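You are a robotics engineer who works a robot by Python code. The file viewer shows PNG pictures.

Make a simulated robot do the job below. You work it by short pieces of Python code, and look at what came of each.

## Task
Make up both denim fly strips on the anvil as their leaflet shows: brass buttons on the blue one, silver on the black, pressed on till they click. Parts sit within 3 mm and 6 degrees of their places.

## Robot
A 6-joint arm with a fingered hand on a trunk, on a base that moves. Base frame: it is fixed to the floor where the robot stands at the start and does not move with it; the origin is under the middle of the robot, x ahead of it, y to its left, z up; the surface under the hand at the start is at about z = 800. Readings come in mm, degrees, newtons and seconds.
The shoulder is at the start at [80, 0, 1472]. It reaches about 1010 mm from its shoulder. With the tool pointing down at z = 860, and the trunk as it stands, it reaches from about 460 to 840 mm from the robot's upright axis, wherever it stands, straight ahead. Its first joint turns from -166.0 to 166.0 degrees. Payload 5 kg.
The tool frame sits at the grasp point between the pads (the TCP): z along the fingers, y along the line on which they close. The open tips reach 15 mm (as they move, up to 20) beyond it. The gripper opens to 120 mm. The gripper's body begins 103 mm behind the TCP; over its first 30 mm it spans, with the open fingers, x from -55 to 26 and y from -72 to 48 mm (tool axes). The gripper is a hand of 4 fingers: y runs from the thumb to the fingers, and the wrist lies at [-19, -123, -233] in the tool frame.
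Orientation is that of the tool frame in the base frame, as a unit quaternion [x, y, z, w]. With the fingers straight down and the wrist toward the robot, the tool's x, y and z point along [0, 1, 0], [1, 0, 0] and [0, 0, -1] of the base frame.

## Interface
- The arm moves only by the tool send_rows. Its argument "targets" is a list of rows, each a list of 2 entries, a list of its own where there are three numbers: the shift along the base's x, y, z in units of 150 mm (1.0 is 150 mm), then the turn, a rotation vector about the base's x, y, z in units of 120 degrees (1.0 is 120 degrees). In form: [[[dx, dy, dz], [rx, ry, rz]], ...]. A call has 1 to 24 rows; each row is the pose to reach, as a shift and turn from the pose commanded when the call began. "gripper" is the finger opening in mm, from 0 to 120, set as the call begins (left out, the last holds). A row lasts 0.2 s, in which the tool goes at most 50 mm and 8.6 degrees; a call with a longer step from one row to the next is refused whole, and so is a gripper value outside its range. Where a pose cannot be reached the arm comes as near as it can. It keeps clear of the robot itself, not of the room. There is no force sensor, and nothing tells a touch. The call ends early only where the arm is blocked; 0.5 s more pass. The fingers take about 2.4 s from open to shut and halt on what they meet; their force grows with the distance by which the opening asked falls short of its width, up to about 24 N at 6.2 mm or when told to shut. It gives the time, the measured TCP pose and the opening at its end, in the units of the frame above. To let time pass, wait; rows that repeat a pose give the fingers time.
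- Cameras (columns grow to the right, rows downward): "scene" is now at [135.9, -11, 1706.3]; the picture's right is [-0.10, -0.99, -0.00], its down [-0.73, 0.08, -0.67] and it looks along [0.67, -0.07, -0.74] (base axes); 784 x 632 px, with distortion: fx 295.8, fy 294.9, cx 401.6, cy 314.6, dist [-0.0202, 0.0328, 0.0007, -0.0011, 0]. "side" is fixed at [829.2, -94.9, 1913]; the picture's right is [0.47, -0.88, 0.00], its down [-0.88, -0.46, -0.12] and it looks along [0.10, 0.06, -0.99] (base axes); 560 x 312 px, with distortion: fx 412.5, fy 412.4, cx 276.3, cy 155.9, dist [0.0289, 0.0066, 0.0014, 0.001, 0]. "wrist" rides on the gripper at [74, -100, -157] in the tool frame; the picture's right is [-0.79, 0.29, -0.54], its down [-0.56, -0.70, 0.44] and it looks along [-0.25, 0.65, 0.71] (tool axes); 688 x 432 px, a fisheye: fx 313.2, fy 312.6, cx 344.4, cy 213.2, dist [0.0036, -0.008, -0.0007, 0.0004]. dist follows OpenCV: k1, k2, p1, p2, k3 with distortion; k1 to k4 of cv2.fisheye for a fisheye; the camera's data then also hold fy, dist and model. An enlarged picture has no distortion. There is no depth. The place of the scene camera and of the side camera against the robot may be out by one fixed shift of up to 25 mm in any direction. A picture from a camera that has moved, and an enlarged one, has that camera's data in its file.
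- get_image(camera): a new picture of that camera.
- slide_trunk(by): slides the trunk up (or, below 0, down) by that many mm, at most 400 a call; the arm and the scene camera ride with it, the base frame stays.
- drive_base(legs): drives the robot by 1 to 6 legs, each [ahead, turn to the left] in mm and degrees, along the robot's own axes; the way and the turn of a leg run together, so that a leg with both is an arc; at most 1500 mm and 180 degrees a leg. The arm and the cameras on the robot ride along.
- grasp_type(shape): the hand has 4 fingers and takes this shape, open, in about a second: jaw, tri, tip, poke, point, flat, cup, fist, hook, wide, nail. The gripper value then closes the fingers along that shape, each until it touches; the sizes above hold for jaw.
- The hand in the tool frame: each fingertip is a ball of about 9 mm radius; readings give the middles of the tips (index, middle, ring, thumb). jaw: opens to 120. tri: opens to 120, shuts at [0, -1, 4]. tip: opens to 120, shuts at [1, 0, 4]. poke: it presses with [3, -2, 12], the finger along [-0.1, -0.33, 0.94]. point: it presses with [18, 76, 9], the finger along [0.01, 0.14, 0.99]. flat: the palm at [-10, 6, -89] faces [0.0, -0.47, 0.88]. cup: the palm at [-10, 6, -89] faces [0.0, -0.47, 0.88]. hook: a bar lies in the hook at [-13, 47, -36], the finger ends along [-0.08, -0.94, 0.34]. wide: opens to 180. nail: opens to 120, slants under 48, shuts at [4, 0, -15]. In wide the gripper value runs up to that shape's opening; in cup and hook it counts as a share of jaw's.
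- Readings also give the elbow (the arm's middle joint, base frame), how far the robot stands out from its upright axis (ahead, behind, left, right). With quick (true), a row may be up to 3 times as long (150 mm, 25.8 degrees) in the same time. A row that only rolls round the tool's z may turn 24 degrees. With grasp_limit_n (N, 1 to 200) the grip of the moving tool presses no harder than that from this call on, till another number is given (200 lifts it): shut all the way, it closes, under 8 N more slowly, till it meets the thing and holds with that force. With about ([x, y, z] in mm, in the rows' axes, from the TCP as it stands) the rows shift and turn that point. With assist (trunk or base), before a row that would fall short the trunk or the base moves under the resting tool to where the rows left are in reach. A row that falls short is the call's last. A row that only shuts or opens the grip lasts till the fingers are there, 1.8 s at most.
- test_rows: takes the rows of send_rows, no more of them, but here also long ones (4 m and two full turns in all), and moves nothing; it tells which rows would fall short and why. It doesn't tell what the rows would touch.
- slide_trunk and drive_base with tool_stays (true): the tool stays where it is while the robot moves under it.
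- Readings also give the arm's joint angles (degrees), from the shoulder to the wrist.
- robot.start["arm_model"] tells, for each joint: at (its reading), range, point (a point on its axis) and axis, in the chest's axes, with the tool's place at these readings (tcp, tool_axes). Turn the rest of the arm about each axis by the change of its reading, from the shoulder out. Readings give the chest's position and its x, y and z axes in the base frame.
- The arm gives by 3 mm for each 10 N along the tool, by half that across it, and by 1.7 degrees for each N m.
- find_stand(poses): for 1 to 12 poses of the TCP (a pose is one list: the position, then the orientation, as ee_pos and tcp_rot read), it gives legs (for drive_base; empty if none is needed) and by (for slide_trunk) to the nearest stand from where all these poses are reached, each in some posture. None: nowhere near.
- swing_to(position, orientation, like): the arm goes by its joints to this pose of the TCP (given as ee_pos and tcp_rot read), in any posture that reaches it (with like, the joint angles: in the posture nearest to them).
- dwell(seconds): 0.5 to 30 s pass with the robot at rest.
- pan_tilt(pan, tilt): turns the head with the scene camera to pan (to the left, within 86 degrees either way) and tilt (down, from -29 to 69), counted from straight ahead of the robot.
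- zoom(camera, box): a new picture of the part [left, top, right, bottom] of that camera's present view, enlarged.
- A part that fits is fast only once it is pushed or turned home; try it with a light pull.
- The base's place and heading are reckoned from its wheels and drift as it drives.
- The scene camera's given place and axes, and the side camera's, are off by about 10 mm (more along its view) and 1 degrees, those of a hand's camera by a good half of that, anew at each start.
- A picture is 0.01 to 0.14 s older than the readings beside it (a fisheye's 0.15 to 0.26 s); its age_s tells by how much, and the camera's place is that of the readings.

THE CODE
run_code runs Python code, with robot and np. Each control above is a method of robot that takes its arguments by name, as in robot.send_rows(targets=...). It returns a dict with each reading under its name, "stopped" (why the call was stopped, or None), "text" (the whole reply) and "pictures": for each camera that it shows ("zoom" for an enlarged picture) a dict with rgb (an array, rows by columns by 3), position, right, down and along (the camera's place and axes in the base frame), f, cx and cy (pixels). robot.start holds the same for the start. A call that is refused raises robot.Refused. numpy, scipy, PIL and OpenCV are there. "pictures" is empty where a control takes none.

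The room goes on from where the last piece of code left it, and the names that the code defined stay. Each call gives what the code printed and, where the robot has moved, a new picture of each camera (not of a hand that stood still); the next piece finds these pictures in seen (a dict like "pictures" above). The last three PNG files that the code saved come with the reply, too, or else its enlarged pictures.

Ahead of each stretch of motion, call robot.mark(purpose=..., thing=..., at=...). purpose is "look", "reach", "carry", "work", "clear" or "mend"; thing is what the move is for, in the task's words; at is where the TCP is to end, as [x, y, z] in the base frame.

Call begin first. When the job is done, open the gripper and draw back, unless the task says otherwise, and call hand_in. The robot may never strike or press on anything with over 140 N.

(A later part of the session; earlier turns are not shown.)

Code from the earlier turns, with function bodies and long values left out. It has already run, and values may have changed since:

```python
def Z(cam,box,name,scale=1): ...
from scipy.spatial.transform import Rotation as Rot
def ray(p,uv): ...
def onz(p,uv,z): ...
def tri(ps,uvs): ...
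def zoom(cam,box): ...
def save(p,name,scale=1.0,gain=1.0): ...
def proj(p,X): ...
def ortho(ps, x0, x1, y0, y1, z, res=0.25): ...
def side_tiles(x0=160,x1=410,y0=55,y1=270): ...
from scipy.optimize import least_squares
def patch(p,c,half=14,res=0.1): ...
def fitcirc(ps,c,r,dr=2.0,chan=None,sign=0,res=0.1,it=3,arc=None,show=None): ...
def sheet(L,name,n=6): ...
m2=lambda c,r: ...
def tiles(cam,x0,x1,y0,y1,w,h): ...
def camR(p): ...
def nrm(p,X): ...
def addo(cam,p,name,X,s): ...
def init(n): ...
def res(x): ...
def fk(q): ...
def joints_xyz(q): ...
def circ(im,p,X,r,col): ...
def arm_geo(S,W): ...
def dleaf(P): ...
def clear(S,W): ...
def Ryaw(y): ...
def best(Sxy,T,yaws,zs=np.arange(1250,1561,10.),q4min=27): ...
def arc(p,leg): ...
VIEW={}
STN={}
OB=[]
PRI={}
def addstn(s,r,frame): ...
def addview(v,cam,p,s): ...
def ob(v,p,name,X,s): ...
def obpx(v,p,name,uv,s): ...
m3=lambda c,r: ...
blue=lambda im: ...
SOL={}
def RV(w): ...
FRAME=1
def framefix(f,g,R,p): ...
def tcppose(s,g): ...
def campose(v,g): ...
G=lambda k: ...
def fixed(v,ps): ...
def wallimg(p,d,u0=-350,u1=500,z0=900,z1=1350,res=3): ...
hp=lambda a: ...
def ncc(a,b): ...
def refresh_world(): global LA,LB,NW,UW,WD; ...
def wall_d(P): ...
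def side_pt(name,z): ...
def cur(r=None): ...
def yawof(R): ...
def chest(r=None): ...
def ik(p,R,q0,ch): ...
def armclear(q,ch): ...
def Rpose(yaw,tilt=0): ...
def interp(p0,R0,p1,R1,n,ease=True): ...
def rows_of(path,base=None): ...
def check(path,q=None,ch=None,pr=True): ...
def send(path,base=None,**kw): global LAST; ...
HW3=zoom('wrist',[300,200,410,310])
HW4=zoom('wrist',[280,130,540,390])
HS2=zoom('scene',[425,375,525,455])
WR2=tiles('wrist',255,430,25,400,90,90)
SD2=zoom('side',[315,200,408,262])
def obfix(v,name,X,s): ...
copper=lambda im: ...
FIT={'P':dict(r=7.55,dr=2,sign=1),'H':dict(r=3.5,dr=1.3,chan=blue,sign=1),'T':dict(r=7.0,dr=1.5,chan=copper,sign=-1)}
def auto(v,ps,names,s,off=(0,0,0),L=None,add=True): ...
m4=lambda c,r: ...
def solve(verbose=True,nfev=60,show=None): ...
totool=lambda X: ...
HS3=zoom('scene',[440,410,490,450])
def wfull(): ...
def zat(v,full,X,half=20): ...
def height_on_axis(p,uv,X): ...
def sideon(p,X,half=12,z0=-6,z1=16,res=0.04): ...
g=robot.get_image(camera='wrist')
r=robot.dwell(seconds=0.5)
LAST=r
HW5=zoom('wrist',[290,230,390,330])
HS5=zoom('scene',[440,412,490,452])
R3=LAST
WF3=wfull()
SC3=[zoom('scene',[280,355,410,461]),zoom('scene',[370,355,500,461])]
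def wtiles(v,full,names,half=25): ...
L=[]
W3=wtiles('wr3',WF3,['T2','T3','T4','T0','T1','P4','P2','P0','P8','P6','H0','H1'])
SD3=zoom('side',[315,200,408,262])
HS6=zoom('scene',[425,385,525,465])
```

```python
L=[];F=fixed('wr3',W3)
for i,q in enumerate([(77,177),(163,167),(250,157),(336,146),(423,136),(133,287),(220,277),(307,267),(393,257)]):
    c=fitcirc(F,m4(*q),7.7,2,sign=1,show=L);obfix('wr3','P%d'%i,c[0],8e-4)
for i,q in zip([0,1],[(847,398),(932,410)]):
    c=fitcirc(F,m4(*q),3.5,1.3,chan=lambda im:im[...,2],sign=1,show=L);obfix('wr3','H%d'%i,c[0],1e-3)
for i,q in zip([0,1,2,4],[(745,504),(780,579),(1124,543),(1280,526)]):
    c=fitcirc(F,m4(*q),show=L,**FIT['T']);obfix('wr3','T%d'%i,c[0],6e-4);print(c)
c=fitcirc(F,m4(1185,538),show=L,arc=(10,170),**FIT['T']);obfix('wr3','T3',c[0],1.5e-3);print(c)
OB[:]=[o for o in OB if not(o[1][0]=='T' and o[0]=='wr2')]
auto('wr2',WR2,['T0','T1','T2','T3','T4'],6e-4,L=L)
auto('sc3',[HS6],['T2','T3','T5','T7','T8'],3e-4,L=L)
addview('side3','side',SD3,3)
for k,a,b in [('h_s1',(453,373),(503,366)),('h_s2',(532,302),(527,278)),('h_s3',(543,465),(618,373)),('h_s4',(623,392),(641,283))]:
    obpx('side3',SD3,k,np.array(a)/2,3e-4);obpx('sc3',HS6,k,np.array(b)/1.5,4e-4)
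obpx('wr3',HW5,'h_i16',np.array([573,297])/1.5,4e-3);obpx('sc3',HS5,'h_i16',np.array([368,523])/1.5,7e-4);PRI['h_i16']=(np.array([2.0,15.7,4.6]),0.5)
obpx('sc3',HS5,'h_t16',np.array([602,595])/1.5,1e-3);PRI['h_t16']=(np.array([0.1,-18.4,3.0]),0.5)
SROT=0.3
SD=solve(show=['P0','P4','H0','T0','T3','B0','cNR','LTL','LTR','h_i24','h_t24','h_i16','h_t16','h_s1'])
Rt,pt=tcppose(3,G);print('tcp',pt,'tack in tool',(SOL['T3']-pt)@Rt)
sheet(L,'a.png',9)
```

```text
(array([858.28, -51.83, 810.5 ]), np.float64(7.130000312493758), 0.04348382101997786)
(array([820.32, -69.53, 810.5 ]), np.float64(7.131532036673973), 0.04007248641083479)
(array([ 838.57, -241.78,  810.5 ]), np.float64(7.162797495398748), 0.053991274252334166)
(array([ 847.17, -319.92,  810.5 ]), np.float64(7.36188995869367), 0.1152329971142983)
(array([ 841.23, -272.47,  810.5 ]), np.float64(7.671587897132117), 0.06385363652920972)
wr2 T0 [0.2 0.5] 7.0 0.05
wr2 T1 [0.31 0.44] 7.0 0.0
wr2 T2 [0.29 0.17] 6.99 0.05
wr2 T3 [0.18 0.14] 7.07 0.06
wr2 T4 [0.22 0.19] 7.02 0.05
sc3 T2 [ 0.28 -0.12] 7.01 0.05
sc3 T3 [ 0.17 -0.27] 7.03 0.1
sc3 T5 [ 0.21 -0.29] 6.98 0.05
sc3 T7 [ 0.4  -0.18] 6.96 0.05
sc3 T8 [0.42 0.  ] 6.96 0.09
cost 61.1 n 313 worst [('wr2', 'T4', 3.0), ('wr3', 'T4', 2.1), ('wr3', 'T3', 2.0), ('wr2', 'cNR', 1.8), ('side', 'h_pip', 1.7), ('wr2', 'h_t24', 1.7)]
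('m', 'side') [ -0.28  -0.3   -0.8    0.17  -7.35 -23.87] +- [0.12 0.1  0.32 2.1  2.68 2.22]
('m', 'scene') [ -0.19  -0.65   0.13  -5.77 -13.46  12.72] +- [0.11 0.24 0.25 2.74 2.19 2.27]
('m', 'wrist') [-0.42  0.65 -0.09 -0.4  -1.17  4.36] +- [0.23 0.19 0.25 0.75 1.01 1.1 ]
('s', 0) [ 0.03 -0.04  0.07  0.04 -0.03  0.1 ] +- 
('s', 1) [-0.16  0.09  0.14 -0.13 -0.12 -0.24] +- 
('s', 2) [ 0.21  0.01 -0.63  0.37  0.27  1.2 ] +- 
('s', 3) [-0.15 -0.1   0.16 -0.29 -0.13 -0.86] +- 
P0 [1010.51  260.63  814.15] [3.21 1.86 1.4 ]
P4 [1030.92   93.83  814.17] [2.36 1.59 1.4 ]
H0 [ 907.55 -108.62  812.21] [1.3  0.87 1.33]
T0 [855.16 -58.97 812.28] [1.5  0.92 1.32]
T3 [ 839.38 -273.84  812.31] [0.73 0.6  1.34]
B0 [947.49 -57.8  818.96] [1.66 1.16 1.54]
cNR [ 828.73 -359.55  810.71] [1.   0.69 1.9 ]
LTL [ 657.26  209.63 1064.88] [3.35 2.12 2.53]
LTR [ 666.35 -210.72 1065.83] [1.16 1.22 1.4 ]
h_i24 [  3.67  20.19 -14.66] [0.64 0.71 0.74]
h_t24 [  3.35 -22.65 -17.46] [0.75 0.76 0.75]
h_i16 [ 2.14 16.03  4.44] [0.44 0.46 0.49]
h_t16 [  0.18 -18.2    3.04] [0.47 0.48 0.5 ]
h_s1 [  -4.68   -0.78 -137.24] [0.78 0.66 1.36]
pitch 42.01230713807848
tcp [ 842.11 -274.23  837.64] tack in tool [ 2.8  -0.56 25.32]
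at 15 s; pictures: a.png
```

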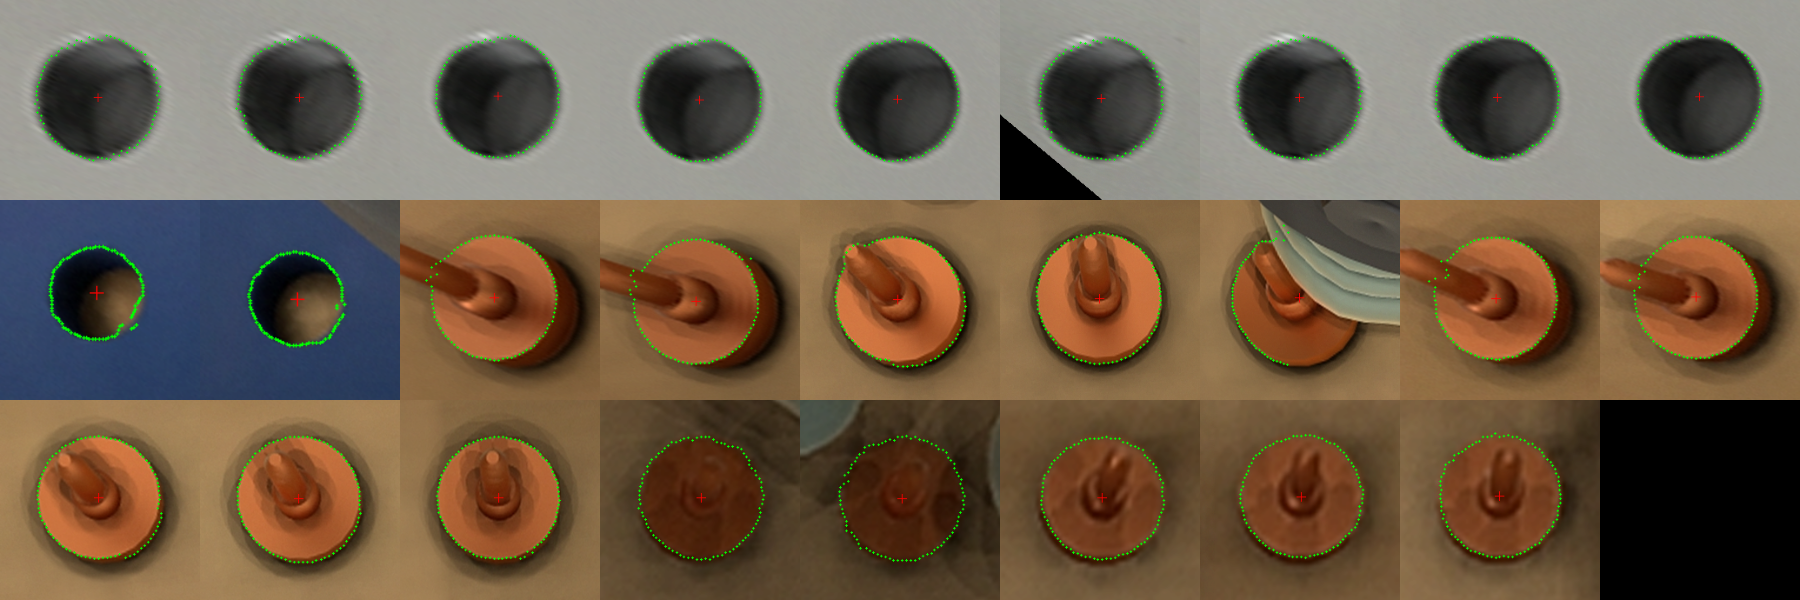

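```python
def solve(verbose=True,nfev=60,show=None):
    names=sorted({o[1] for o in OB}); keys=[('m',c) for c in ('side','scene','wrist')]+[('f',f) for f in sorted({s['frame'] for s in STN.values()})]+[('s',s) for s in STN if any(VIEW[v]['stn']==s for v in VIEW)]+[('v',v) for v in VIEW if VIEW[v]['cam']=='scene']
    idx={};n=0
    for k in keys: idx[k]=slice(n,n+6);n+=6
    for k in names: idx[k]=slice(n,n+3);n+=3
    x0=np.zeros(n)
    for k in idx:
        if k in SOL: x0[idx[k]]=SOL[k]
        elif isinstance(k,str):
            A=np.eye(3)*1e-6;b=np.array([950,0,815])*1e-6
            for v,kk,d,s in OB:
                if kk==k:
                    Rc,pc=campose(v,G);d=Rc@d;M=np.eye(3)-np.outer(d,d);A+=M;b+=M@pc;st=VIEW[v]['stn']
            X=np.linalg.solve(A,b)
            if k.startswith('h_'): X=(X-STN[st]['p'])@STN[st]['R']
            x0[idx[k]]=PRI[k][0] if k in PRI else X
    vs=list(VIEW);OV=np.array([vs.index(o[0]) for o in OB]);OD=np.array([o[2] for o in OB]);OS=np.array([o[3] for o in OB]);ON=np.array([idx[o[1]].start for o in OB]);OH=np.array([o[1].startswith('h_') for o in OB])
    def res(x):
        g=lambda k:x[idx[k]]
        C=[campose(v,g) for v in vs];Rc=np.array([c[0] for c in C])[OV];pc=np.array([c[1] for c in C])[OV]
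        X=x[ON[:,None]+np.arange(3)].copy();TP={}
        for i in np.nonzero(OH)[0]:
            st=VIEW[OB[i][0]]['stn']
            if st not in TP: TP[st]=tcppose(st,g)
            X[i]=TP[st][0]@X[i]+TP[st][1]
        d=np.einsum('ni,nij->nj',X-pc,Rc);d/=np.linalg.norm(d,axis=1,keepdims=True)
        r=[((d-OD)/OS[:,None]).ravel()]
        for k in keys:
            if k[0]=='m': sg=[0.7]*3+[20]*3 if k[1]!='wrist' else [0.5]*3+[4]*3
            elif k[0]=='f': sg=[0.02,0.02,1.0,8,8,0.3] if k[1]!=FRAME else [1e-3]*6
            elif k[0]=='s': sg=STN[k[1]].get('sig',[0.15]*3+[0.5]*3)
            else: sg=[0.1,0.1,0.25,1,1,1]
            r.append(g(k)/sg)
        for k,(m,s) in PRI.items():
            if k in idx: r.append((g(k)-m)/s)
        r.append([(g('P%d'%i)[2]-g('P0')[2])/0.1 for i in range(1,9)]+[(g('H%d'%i)[2]-g('H0')[2])/0.2 for i in range(1,5)]+[(g('T%d'%i)[2]-g('T0')[2])/0.2 for i in range(1,9)])
        if SCALE: r.append([(np.linalg.norm(g('P4')-g('P0'))-168)/SCALE])
        return np.concatenate(r)
    f=least_squares(res,x0,loss='soft_l1',f_scale=2,max_nfev=nfev,x_scale='jac')
    for k in idx: SOL[k]=f.x[idx[k]].copy()
    e=np.linalg.norm(f.fun[:3*len(OB)].reshape(-1,3),axis=1)
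    cov=np.linalg.pinv(f.jac.T@f.jac);SD={k:np.sqrt(np.diag(cov)[idx[k]]) for k in idx}
    if verbose:
        print('cost',round(f.cost,1),'n',len(OB),'worst',[(OB[i][0],OB[i][1],round(float(e[i]),1)) for i in np.argsort(-e)[:6]])
        for k in keys:
            if k[0] in 'ms': print(k,SOL[k],'+-',SD[k] if k[0]=='m' else '')
    for k in show or []: print(k,SOL[k],SD[k])
    print('pitch',np.linalg.norm(SOL['P4']-SOL['P0'])/4)
    return SD
SCALE=None
for s in (1,2):
    STN['%dw'%s]=dict(STN[s],sig=[1.0]*3+[3]*3);VIEW['wr%d'%s]['stn']='%dw'%s
OB[:]=[o for o in OB if not(o[0]=='wr3' and o[1] in('T3','T4','T2'))]
L=[];F=fixed('wr3',W3)
for k in ('T2','T4'):
    c=fitcirc(F,SOL[k],7.0,0.6,sign=-1,chan=lambda im:im[...,0]+0.5*(im[...,0]-im[...,1]),show=L);obfix('wr3',k,c[0],6e-4);print(c,SOL[k])
sheet(L,'a.png',2)
SD=solve(show=['P0','P4','H0','T0','T3','B0','cNR','LTL','LTR','h_i24','h_t24','h_i16','h_t16','h_s1'])
Rt,pt=tcppose(3,G);print('tcp',pt,'tack in tool',(SOL['T3']-pt)@Rt)
w5=fixed('wr3',HW5)[0];print('pin tip',height_on_axis(w5,np.array([392,553])/1.5,SOL['T3']),height_on_axis(w5,np.array([372,154])/1.5,SOL['T2']))
```

```text
(array([ 836.77, -244.37,  812.33]), np.float64(6.992671247298283), 0.043329082237116984) [ 836.72 -244.4   812.33]
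(array([ 845.66, -321.04,  812.18]), np.float64(7.244057322872031), 0.10199209287645061) [ 845.75 -320.79  812.18]
cost 37.3 n 312 worst [('wr2', 'cNR', 2.1), ('wr2', 'h_t24', 1.8), ('wr3', 'h_i16', 1.6), ('wr0', 'boxFR', 1.5), ('side', 'h_pip', 1.5), ('wr2', 'h_i24', 1.4)]
('m', 'side') [ -0.24  -0.3   -0.76   0.58  -6.18 -22.49] +- [0.13 0.11 0.32 2.12 2.85 2.23]
('m', 'scene') [ -0.16  -0.66   0.17  -4.99 -12.84  13.96] +- [0.11 0.25 0.25 2.98 2.21 2.25]
('m', 'wrist') [-0.3   0.55 -0.15 -0.03 -0.57  5.14] +- [0.21 0.17 0.24 0.7  0.97 1.18]
('s', 0) [ 0.01 -0.06 -0.01  0.04  0.    0.2 ] +- 
('s', 1) [-0.11 -0.    0.01 -0.28 -0.06 -0.12] +- 
('s', 2) [ 0.05  0.11 -0.    0.44 -0.16 -0.07] +- 
('s', 3) [-0.06 -0.03  0.02 -0.17  0.23 -0.07] +- 
('s', '1w') [-0.09  0.15 -0.02 -0.06 -0.37 -0.98] +- 
('s', '2w') [ 0.13 -0.01 -0.84 -0.4  -0.    3.47] +- 
P0 [1010.31  259.31  815.72] [3.17 1.8  1.36]
P4 [1030.52   92.88  815.73] [2.32 1.57 1.36]
H0 [ 907.35 -108.97  813.6 ] [1.29 0.87 1.27]
T0 [855.15 -59.36 813.77] [1.48 0.91 1.25]
T3 [ 839.16 -273.72  813.77] [0.79 0.64 1.26]
B0 [947.16 -58.36 820.57] [1.64 1.15 1.5 ]
cNR [ 828.67 -359.4   811.78] [1.08 0.74 1.86]
LTL [ 657.79  208.6  1065.56] [3.31 2.14 2.53]
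LTR [ 666.62 -210.88 1066.25] [1.14 1.24 1.41]
h_i24 [  3.55  20.23 -14.65] [0.65 0.71 0.75]
h_t24 [  3.25 -22.56 -17.46] [0.77 0.75 0.75]
h_i16 [ 2.13 15.9   4.42] [0.44 0.45 0.49]
h_t16 [  0.17 -18.25   3.03] [0.47 0.47 0.49]
h_s1 [  -4.19   -1.09 -137.78] [0.71 0.59 1.36]
pitch 41.9129693167203
tcp [ 842.23 -273.87  838.43] tack in tool [ 2.99 -0.93 24.65]
pin tip (np.float64(823.8055198872725), np.float64(0.39302629022505087)) (np.float64(823.3084683216475), np.float64(0.16579182662850567))
at 15 s; pictures: a.png
```

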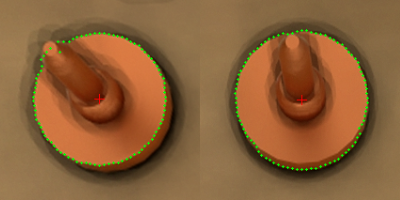

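```python
SCALE=0.15
CMD=[pt.copy(),Rt.copy()]   # best estimate of the commanded pose
def go(path,**kw):
    global LAST
    r=send(path,base=(CMD[0],CMD[1]),**kw);CMD[0],CMD[1]=path[-1][0].copy(),path[-1][1].copy();return r
def line(p1,R1=None,s=(0.4,0.75,0.95,1.0)):
    R1=CMD[1] if R1 is None else R1;w=Rot.from_matrix(R1@CMD[1].T).as_rotvec()
    return [(CMD[0]+(p1-CMD[0])*k,Rot.from_rotvec(w*k).as_matrix()@CMD[1]) for k in s]
goal=CMD[0]+CMD[1]@np.array([1.4,-0.6,12.7])
robot.mark(purpose='reach',thing='first tack on the board',at=goal.tolist())
r=go(line(goal,s=(0.4,0.75,0.95,1.0,1.0)))
HW6=zoom('wrist',[300,230,390,320]);save(HW6,'a.png',1.4,2.2)
HS7=zoom('scene',[440,412,490,452]);save(HS7,'b.png',1.5,2.2)
```

```text
t 16.2 pos [ 841.9 -272.2  825.5] err [ 1.16  1.75 -0.22] rot err [ 0.06  0.03 -0.02] width 17.7 stopped None chest z 1558.7 q [42.7, 20.1, 0.0, 54.0, 35.9, -85.9, -111.1]
  tips [2.0, 15.7, 4.6] [0.1, -18.4, 3.0]
at 16 s; pictures: scene, wrist, side, a.png, b.png
```

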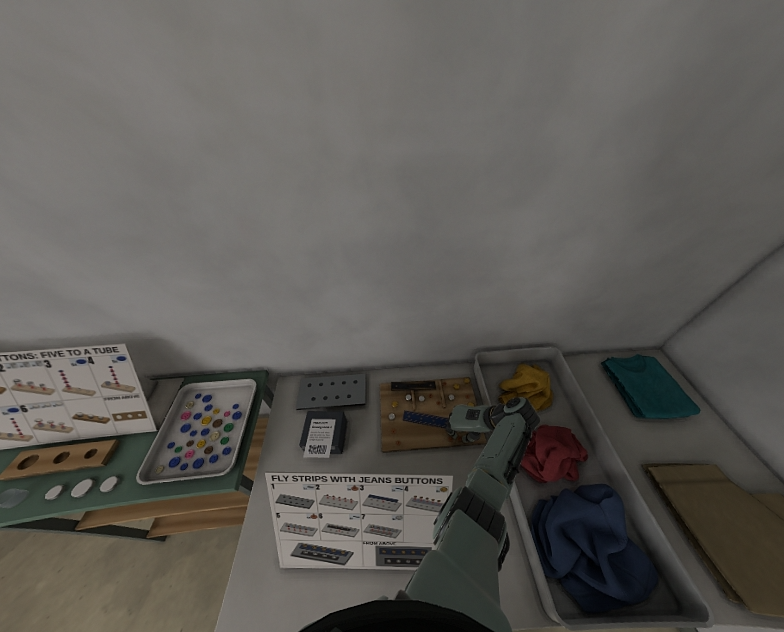

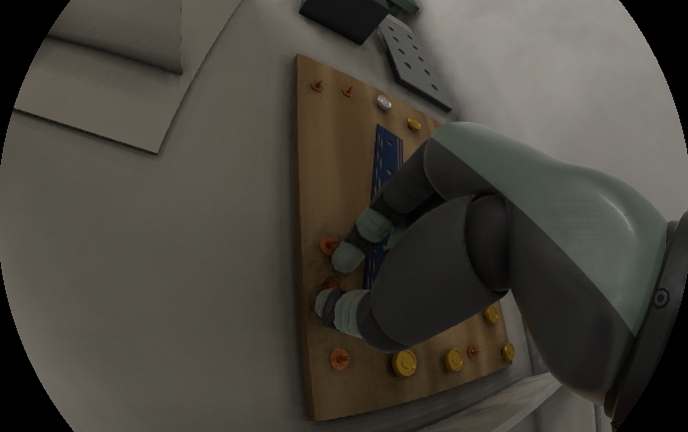

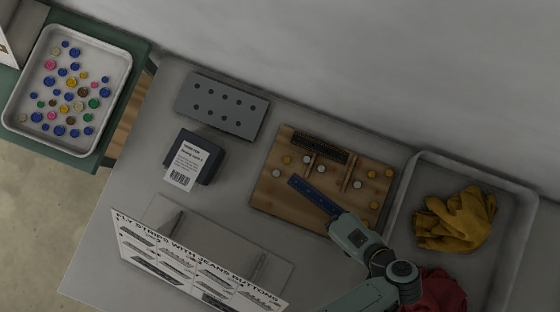

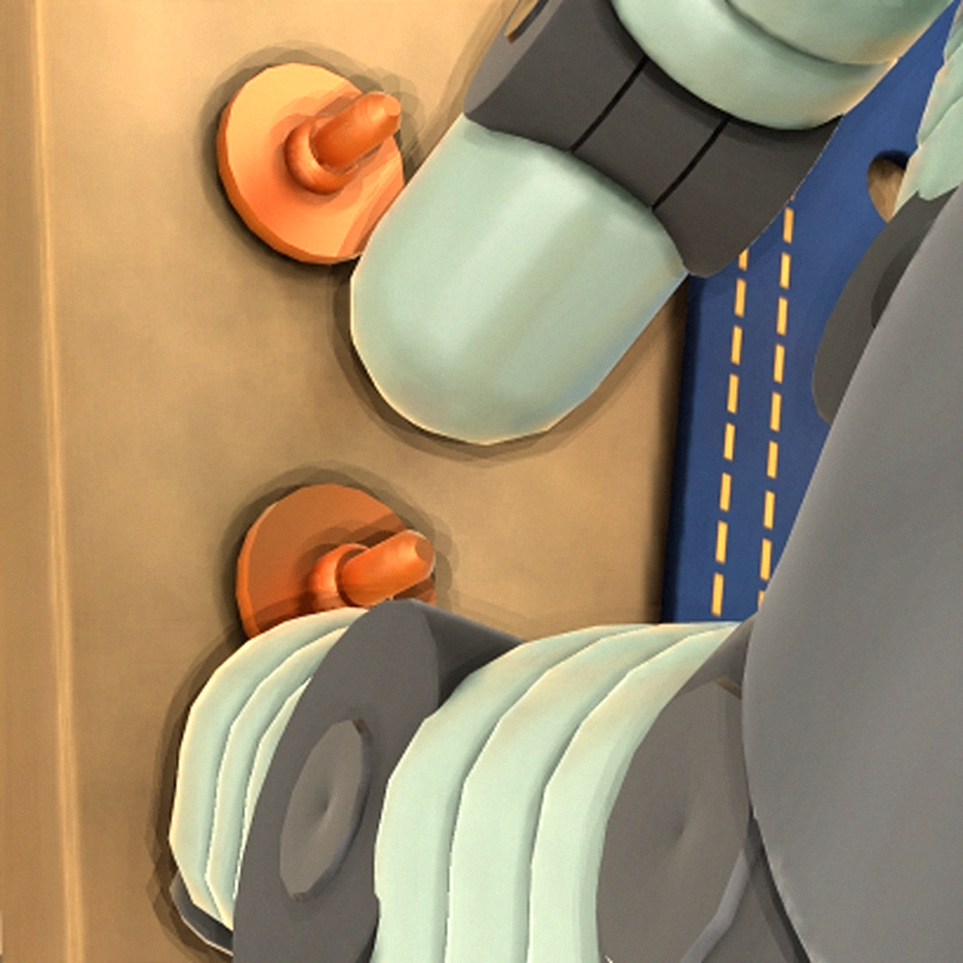

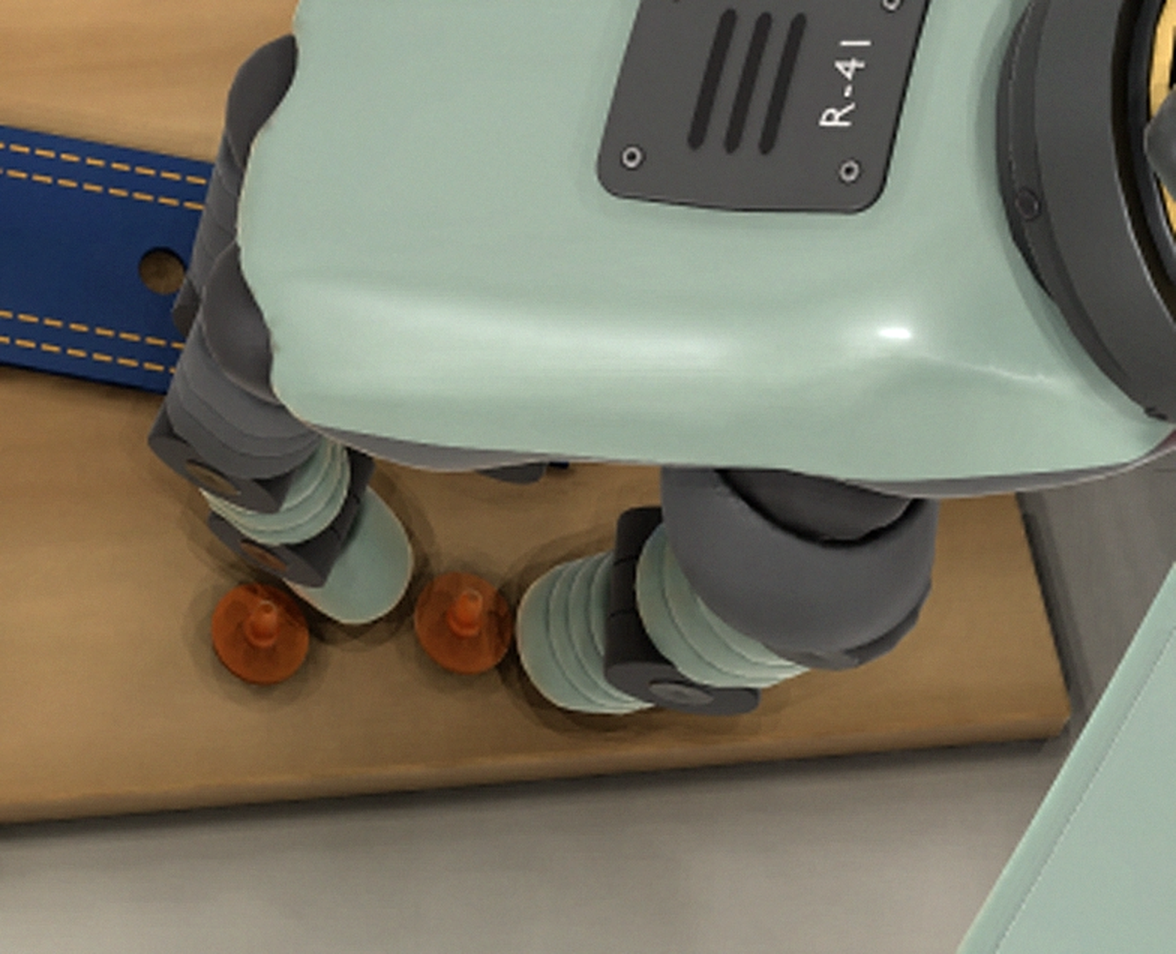

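```python
def wtool(p):
    # the wrist camera in the tool frame, with its fitted mount
    m=G(('m','wrist'));Rn=STN[3]['R'].T@VIEW['wr3']['R'];pn=STN[3]['R'].T@(VIEW['wr3']['pos']-STN[3]['p'])
    q=dict(p);q['position']=pn+Rn@m[3:];q['right'],q['down'],q['along']=(Rn@RV(m[:3])).T;return q
w=wtool(HW6);print(w['position'])
for z in (1,2,3,4): print(z,onz(w,np.array([421,551])/1.4,z))
print('head',fitcirc([w],[1.5,-1,12],7,1,arc=(20,120),sign=-1,chan=lambda im:im[...,0]+0.5*(im[...,0]-im[...,1])))
robot.mark(purpose='reach',thing='first tack on the board',at=CMD[0].tolist())
r=go([(CMD[0],CMD[1])],gripper=0,grasp_limit_n=5)
HW7=zoom('wrist',[300,230,390,320]);save(HW7,'a.png',1.4,2.2)
HS8=zoom('scene',[440,412,490,452]);save(HS8,'b.png',1.5,2.2)
```

```text
[  73.34  -94.81 -155.01]
1 [[ 1.97 -2.16  1.  ]]
2 [[ 1.51 -1.57  2.  ]]
3 [[ 1.06 -0.98  3.  ]]
4 [[ 0.6  -0.38  4.  ]]
head (array([ 1.1 , -1.26, 12.  ]), np.float64(7.101732918452218), 0.04460949506767875)
t 17.9 pos [ 841.6 -272.1  825.9] err [0.86 1.85 0.18] rot err [ 0.06  0.03 -0.02] width 2.8 stopped None chest z 1558.7 q [42.7, 20.1, 0.0, 54.1, 35.9, -86.0, -111.1]
  tips [3.2, 8.2, 3.4] [0.5, -9.0, 2.8]
at 18 s; pictures: scene, wrist, side, a.png, b.png
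```

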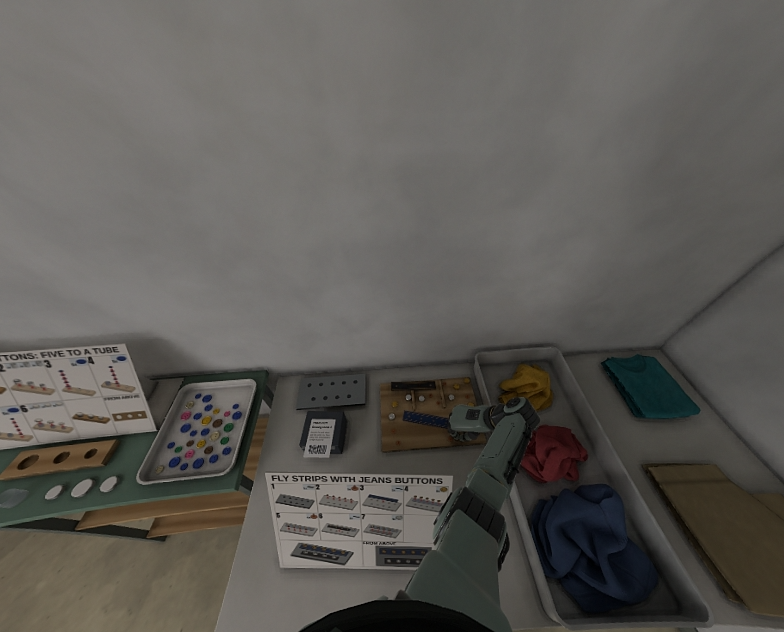

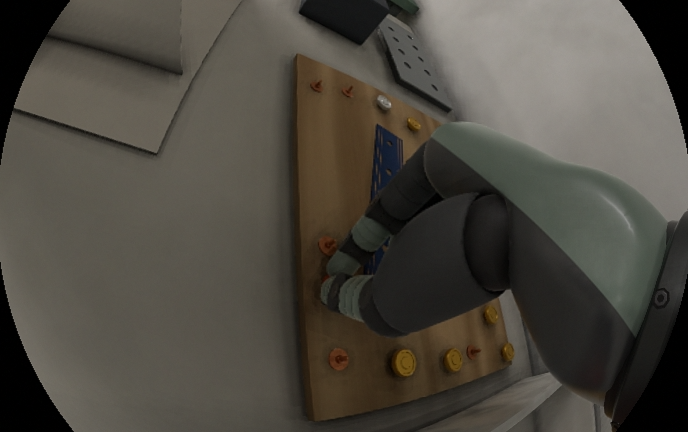

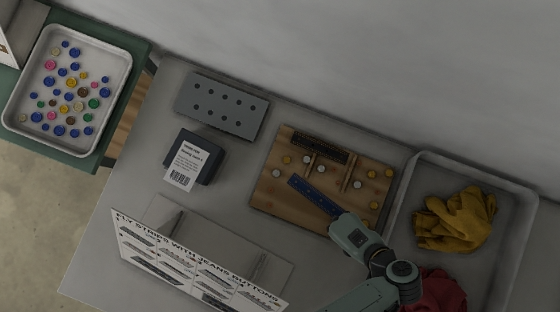

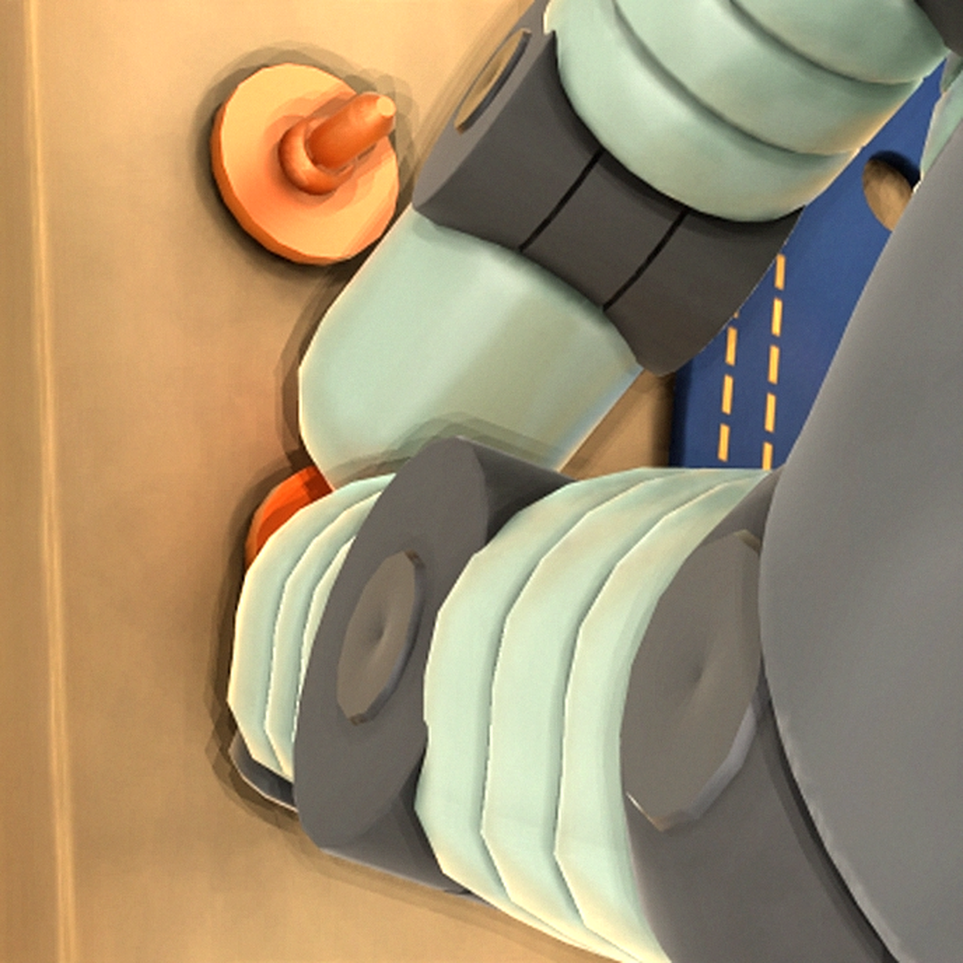

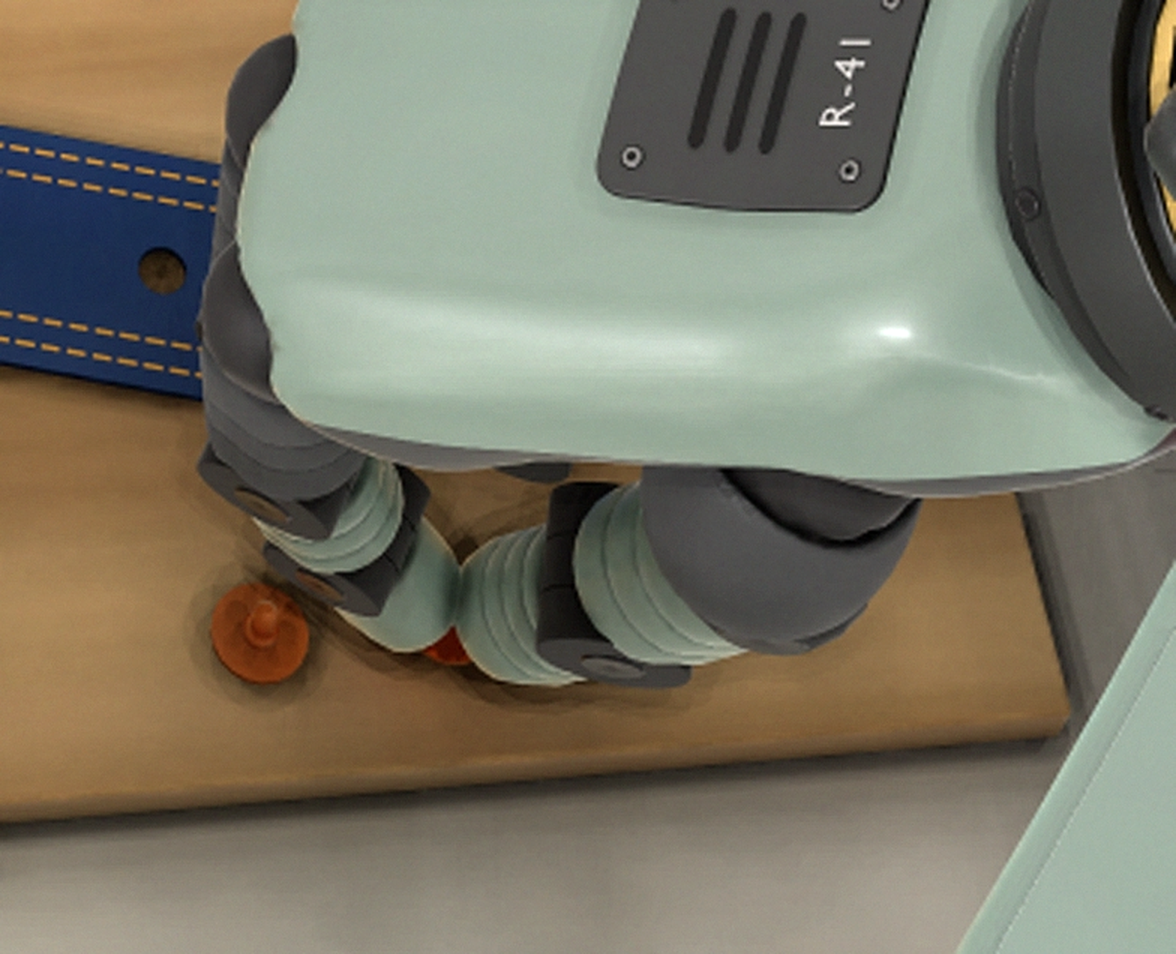

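```python
robot.mark(purpose='carry',thing='first tack to its pocket in the anvil',at=(SOL['P4']+[0,0,14]).tolist())
r=go(line(CMD[0]+[0,0,30],s=(0.15,0.4,0.7,0.93,1.0)))
HW8=zoom('wrist',[300,230,390,320]);save(HW8,'a.png',1.4,2.2)
HS9=zoom('scene',[440,412,490,452]);save(HS9,'b.png',1.5,2.2)
```

```text
t 19.4 pos [ 840.4 -272.5  855.3] err [-0.34  1.45 -0.42] rot err [ 0.06  0.03 -0.02] width 0.1 stopped None chest z 1558.7 q [42.8, 18.1, 0.0, 62.2, 35.8, -91.1, -107.5]
  tips [2.7, 6.5, 5.4] [-0.4, -6.1, 2.5]
at 19 s; pictures: scene, wrist, side, a.png, b.png
```

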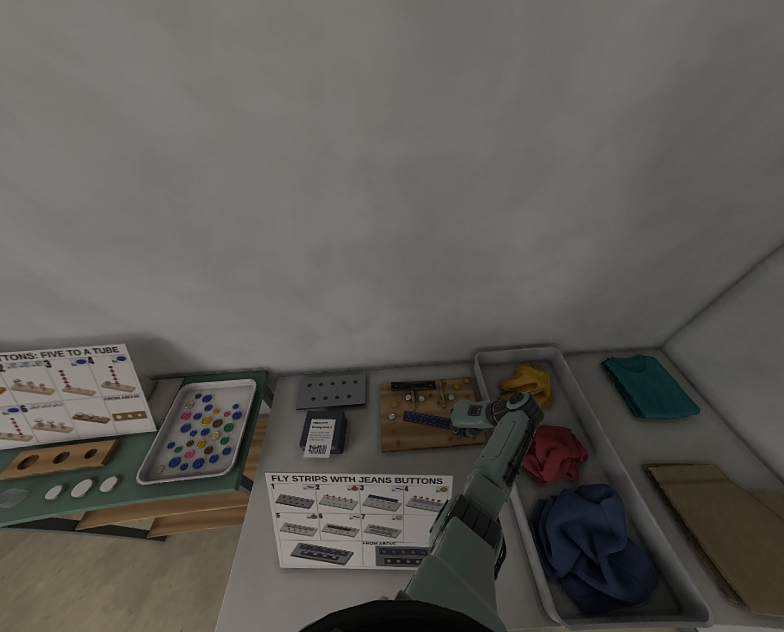

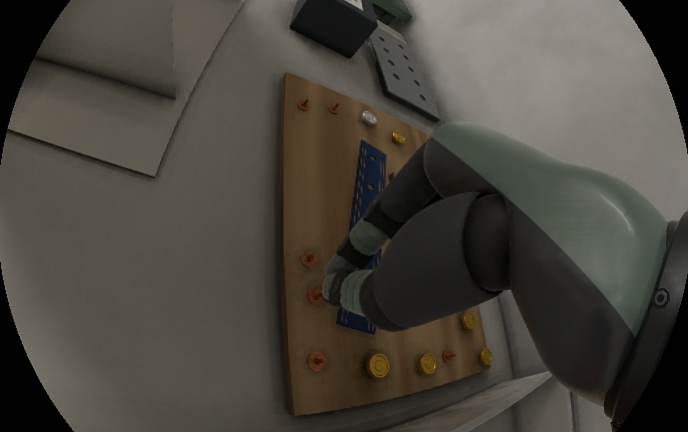

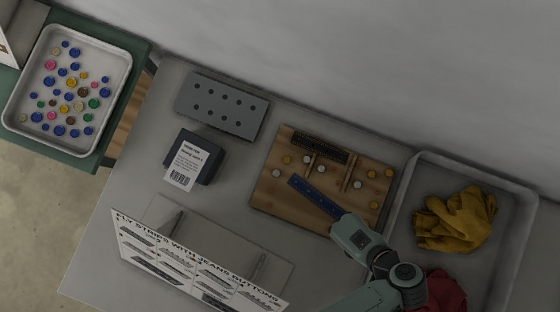

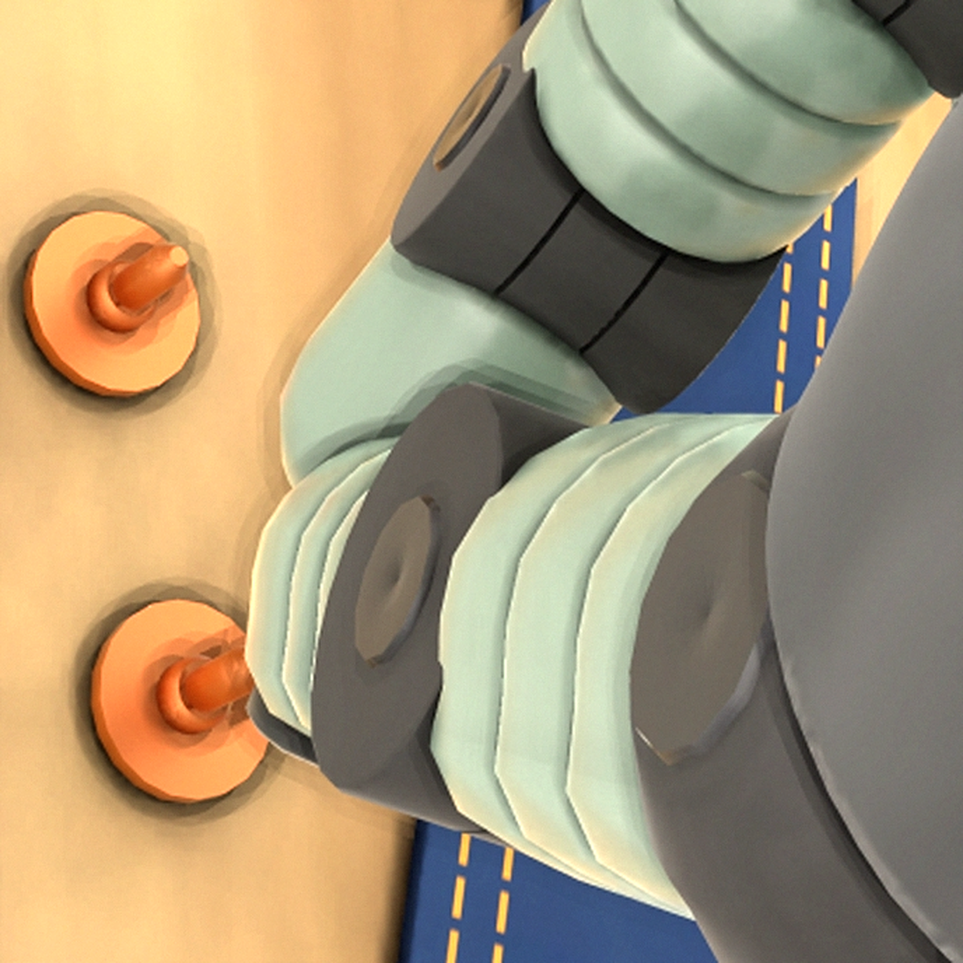

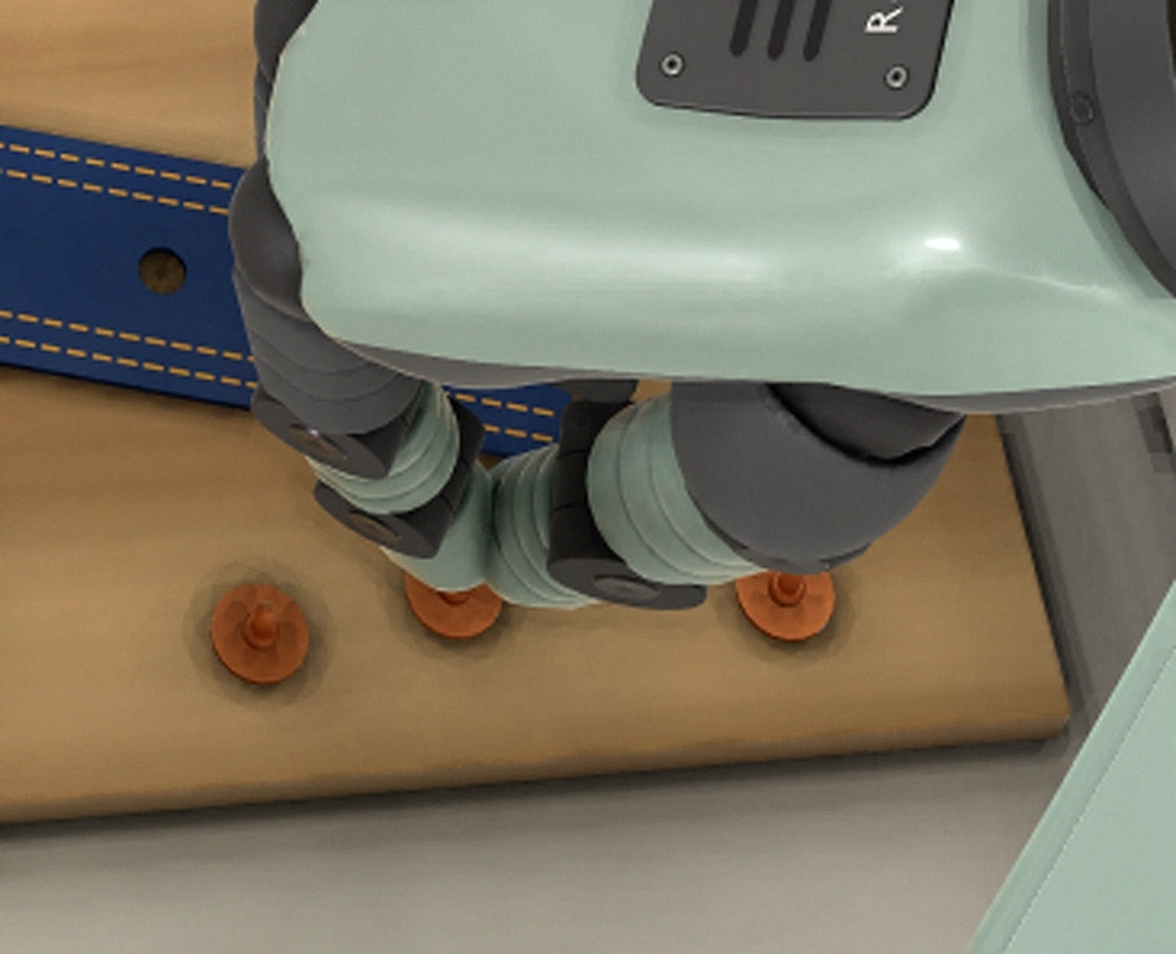

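```python
def onx(p,uv,x):
    d=ray(p,uv)[0];o=p['position'];return o+d*(x-o[0])/d[0]
print('middle DIP cap',onx(wtool(HW3),np.array([810,515])/1.5,-2.5),'middle PIP cap',onx(wtool(HW3),np.array([912,128])/1.5,-3))
Rt,pt=tcppose(2,G);s2=fixed('sc2',HS3)[0];s2t=dict(s2);s2t['position']=(s2['position']-pt)@Rt
for k in('right','down','along'): s2t[k]=s2[k]@Rt
print('thumb MCP cap',tri([wtool(HW4),s2t],[np.array([325,735])/1.5,np.array([1020,535])/1.5]))
print('thumb IP cap',tri([wtool(HW4),s2t],[np.array([163,707])/1.5,np.array([900,624])/1.5]))
print('idx DIP cap',tri([wtool(HW3),s2t],[np.array([591,84])/1.5,np.array([232,390])/1.5]))
print('idx PIP cap',tri([wtool(HW4),s2t],[np.array([372,176])/1.5,np.array([125,282])/1.5]))
# overlay of a sphere model on the pictures taken in the nail shape
def seg(a,b,ra,rb,n=4): return [(*(np.array(a)+(np.array(b)-np.array(a))*s),ra+(rb-ra)*s) for s in np.linspace(0,1,n)]
def hand(shape,w):
    h=(w-24)/2
    if shape=='nail':
        I=[(4,20.8+h,-15),(3,40+h,-20),(3.5,58.5+0.7*h,-42.5),(6,36,-90)];Tt=[(4.6,-21.4-h,-17.4),(-2,-48-h,-22.7),(-3,-55-0.6*h,-58),(-5,-42,-112)]
    else:
        I=[(2,20+h,4.6),(2,31+0.8*h,-12),(3,39+0.5*h,-41),(6,36,-90)];Tt=[(0,-22-h,3),(-2,-36-0.8*h,-21),(-3,-46-0.5*h,-54),(-5,-42,-112)]
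    S=seg(I[0],I[1],8.2,9,4)+seg(I[1],I[2],9,10)+seg(I[2],I[3],10,12)+seg(Tt[0],Tt[1],10.3,11.5,4)+seg(Tt[1],Tt[2],12,15)+seg(Tt[2],Tt[3],16,23)
    S+=[(Tt[1][0]+d,*Tt[1][1:],11) for d in(-5,5)]
    if shape=='tri':
        M=[(-14,20+h,4.6),(-14,31+0.8*h,-12),(-14,39+0.5*h,-41),(-15,37,-92)]
    else: M=[(-11.6,-3.4,-55),(-12,12,-42),(-14,41,-50),(-15,37,-92)]
    Rg=[(-32.6,-8.8,-64),(-34,6,-50),(-38,32,-56),(-38,32,-95)]
    for F in(M,Rg): S+=seg(F[0],F[1],8.2,9,3)+seg(F[1],F[2],9,10)+seg(F[2],F[3],10,12)
    for x in(-39,-15,10): S+=seg((x,28,-100),(x*0.6-7,-55,-150),16,22,5)
    S+=seg((-19,-62,-152),(-19,-123,-233),36,42,4)+seg((74,-100,-157),(10,-100,-200),20,12,4)
    return np.array(S)
def overlay(p,S,gain=1.8):
    im=np.clip(p['rgb']*gain,0,255).astype(np.uint8).copy()
    for s in S: circ(im,p,s[:3],s[3],(255,0,0))
    return im
def totoolcam(v,p,st):
    Rt,pt=tcppose(st,G);q=fixed(v,p)[0];q['position']=(q['position']-pt)@Rt
    for k in('right','down','along'): q[k]=q[k]@Rt
    return q
save(overlay(totoolcam('sc2',HS2,2),hand('nail',24)),'a.png',1.4);save(overlay(totoolcam('side2',SD2,2),hand('nail',24)),'b.png',2);save(overlay(wtool(HW4),hand('nail',24)[:44]),'c.png',1.3)
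```

```text
middle DIP cap [ -2.5    4.91 -38.05] middle PIP cap [ -3.    37.92 -38.45]
thumb MCP cap (array([ 11.83, -56.22, -65.57]), [0.41, 0.41])
thumb IP cap (array([ 12.23, -47.93, -26.57]), [0.18, 0.18])
idx DIP cap (array([ 12.74,  40.57, -21.31]), [0.01, 0.01])
idx PIP cap (array([ 14.4 ,  57.19, -45.17]), [0.1, 0.1])
at 19 s; pictures: a.png, b.png, c.png
```

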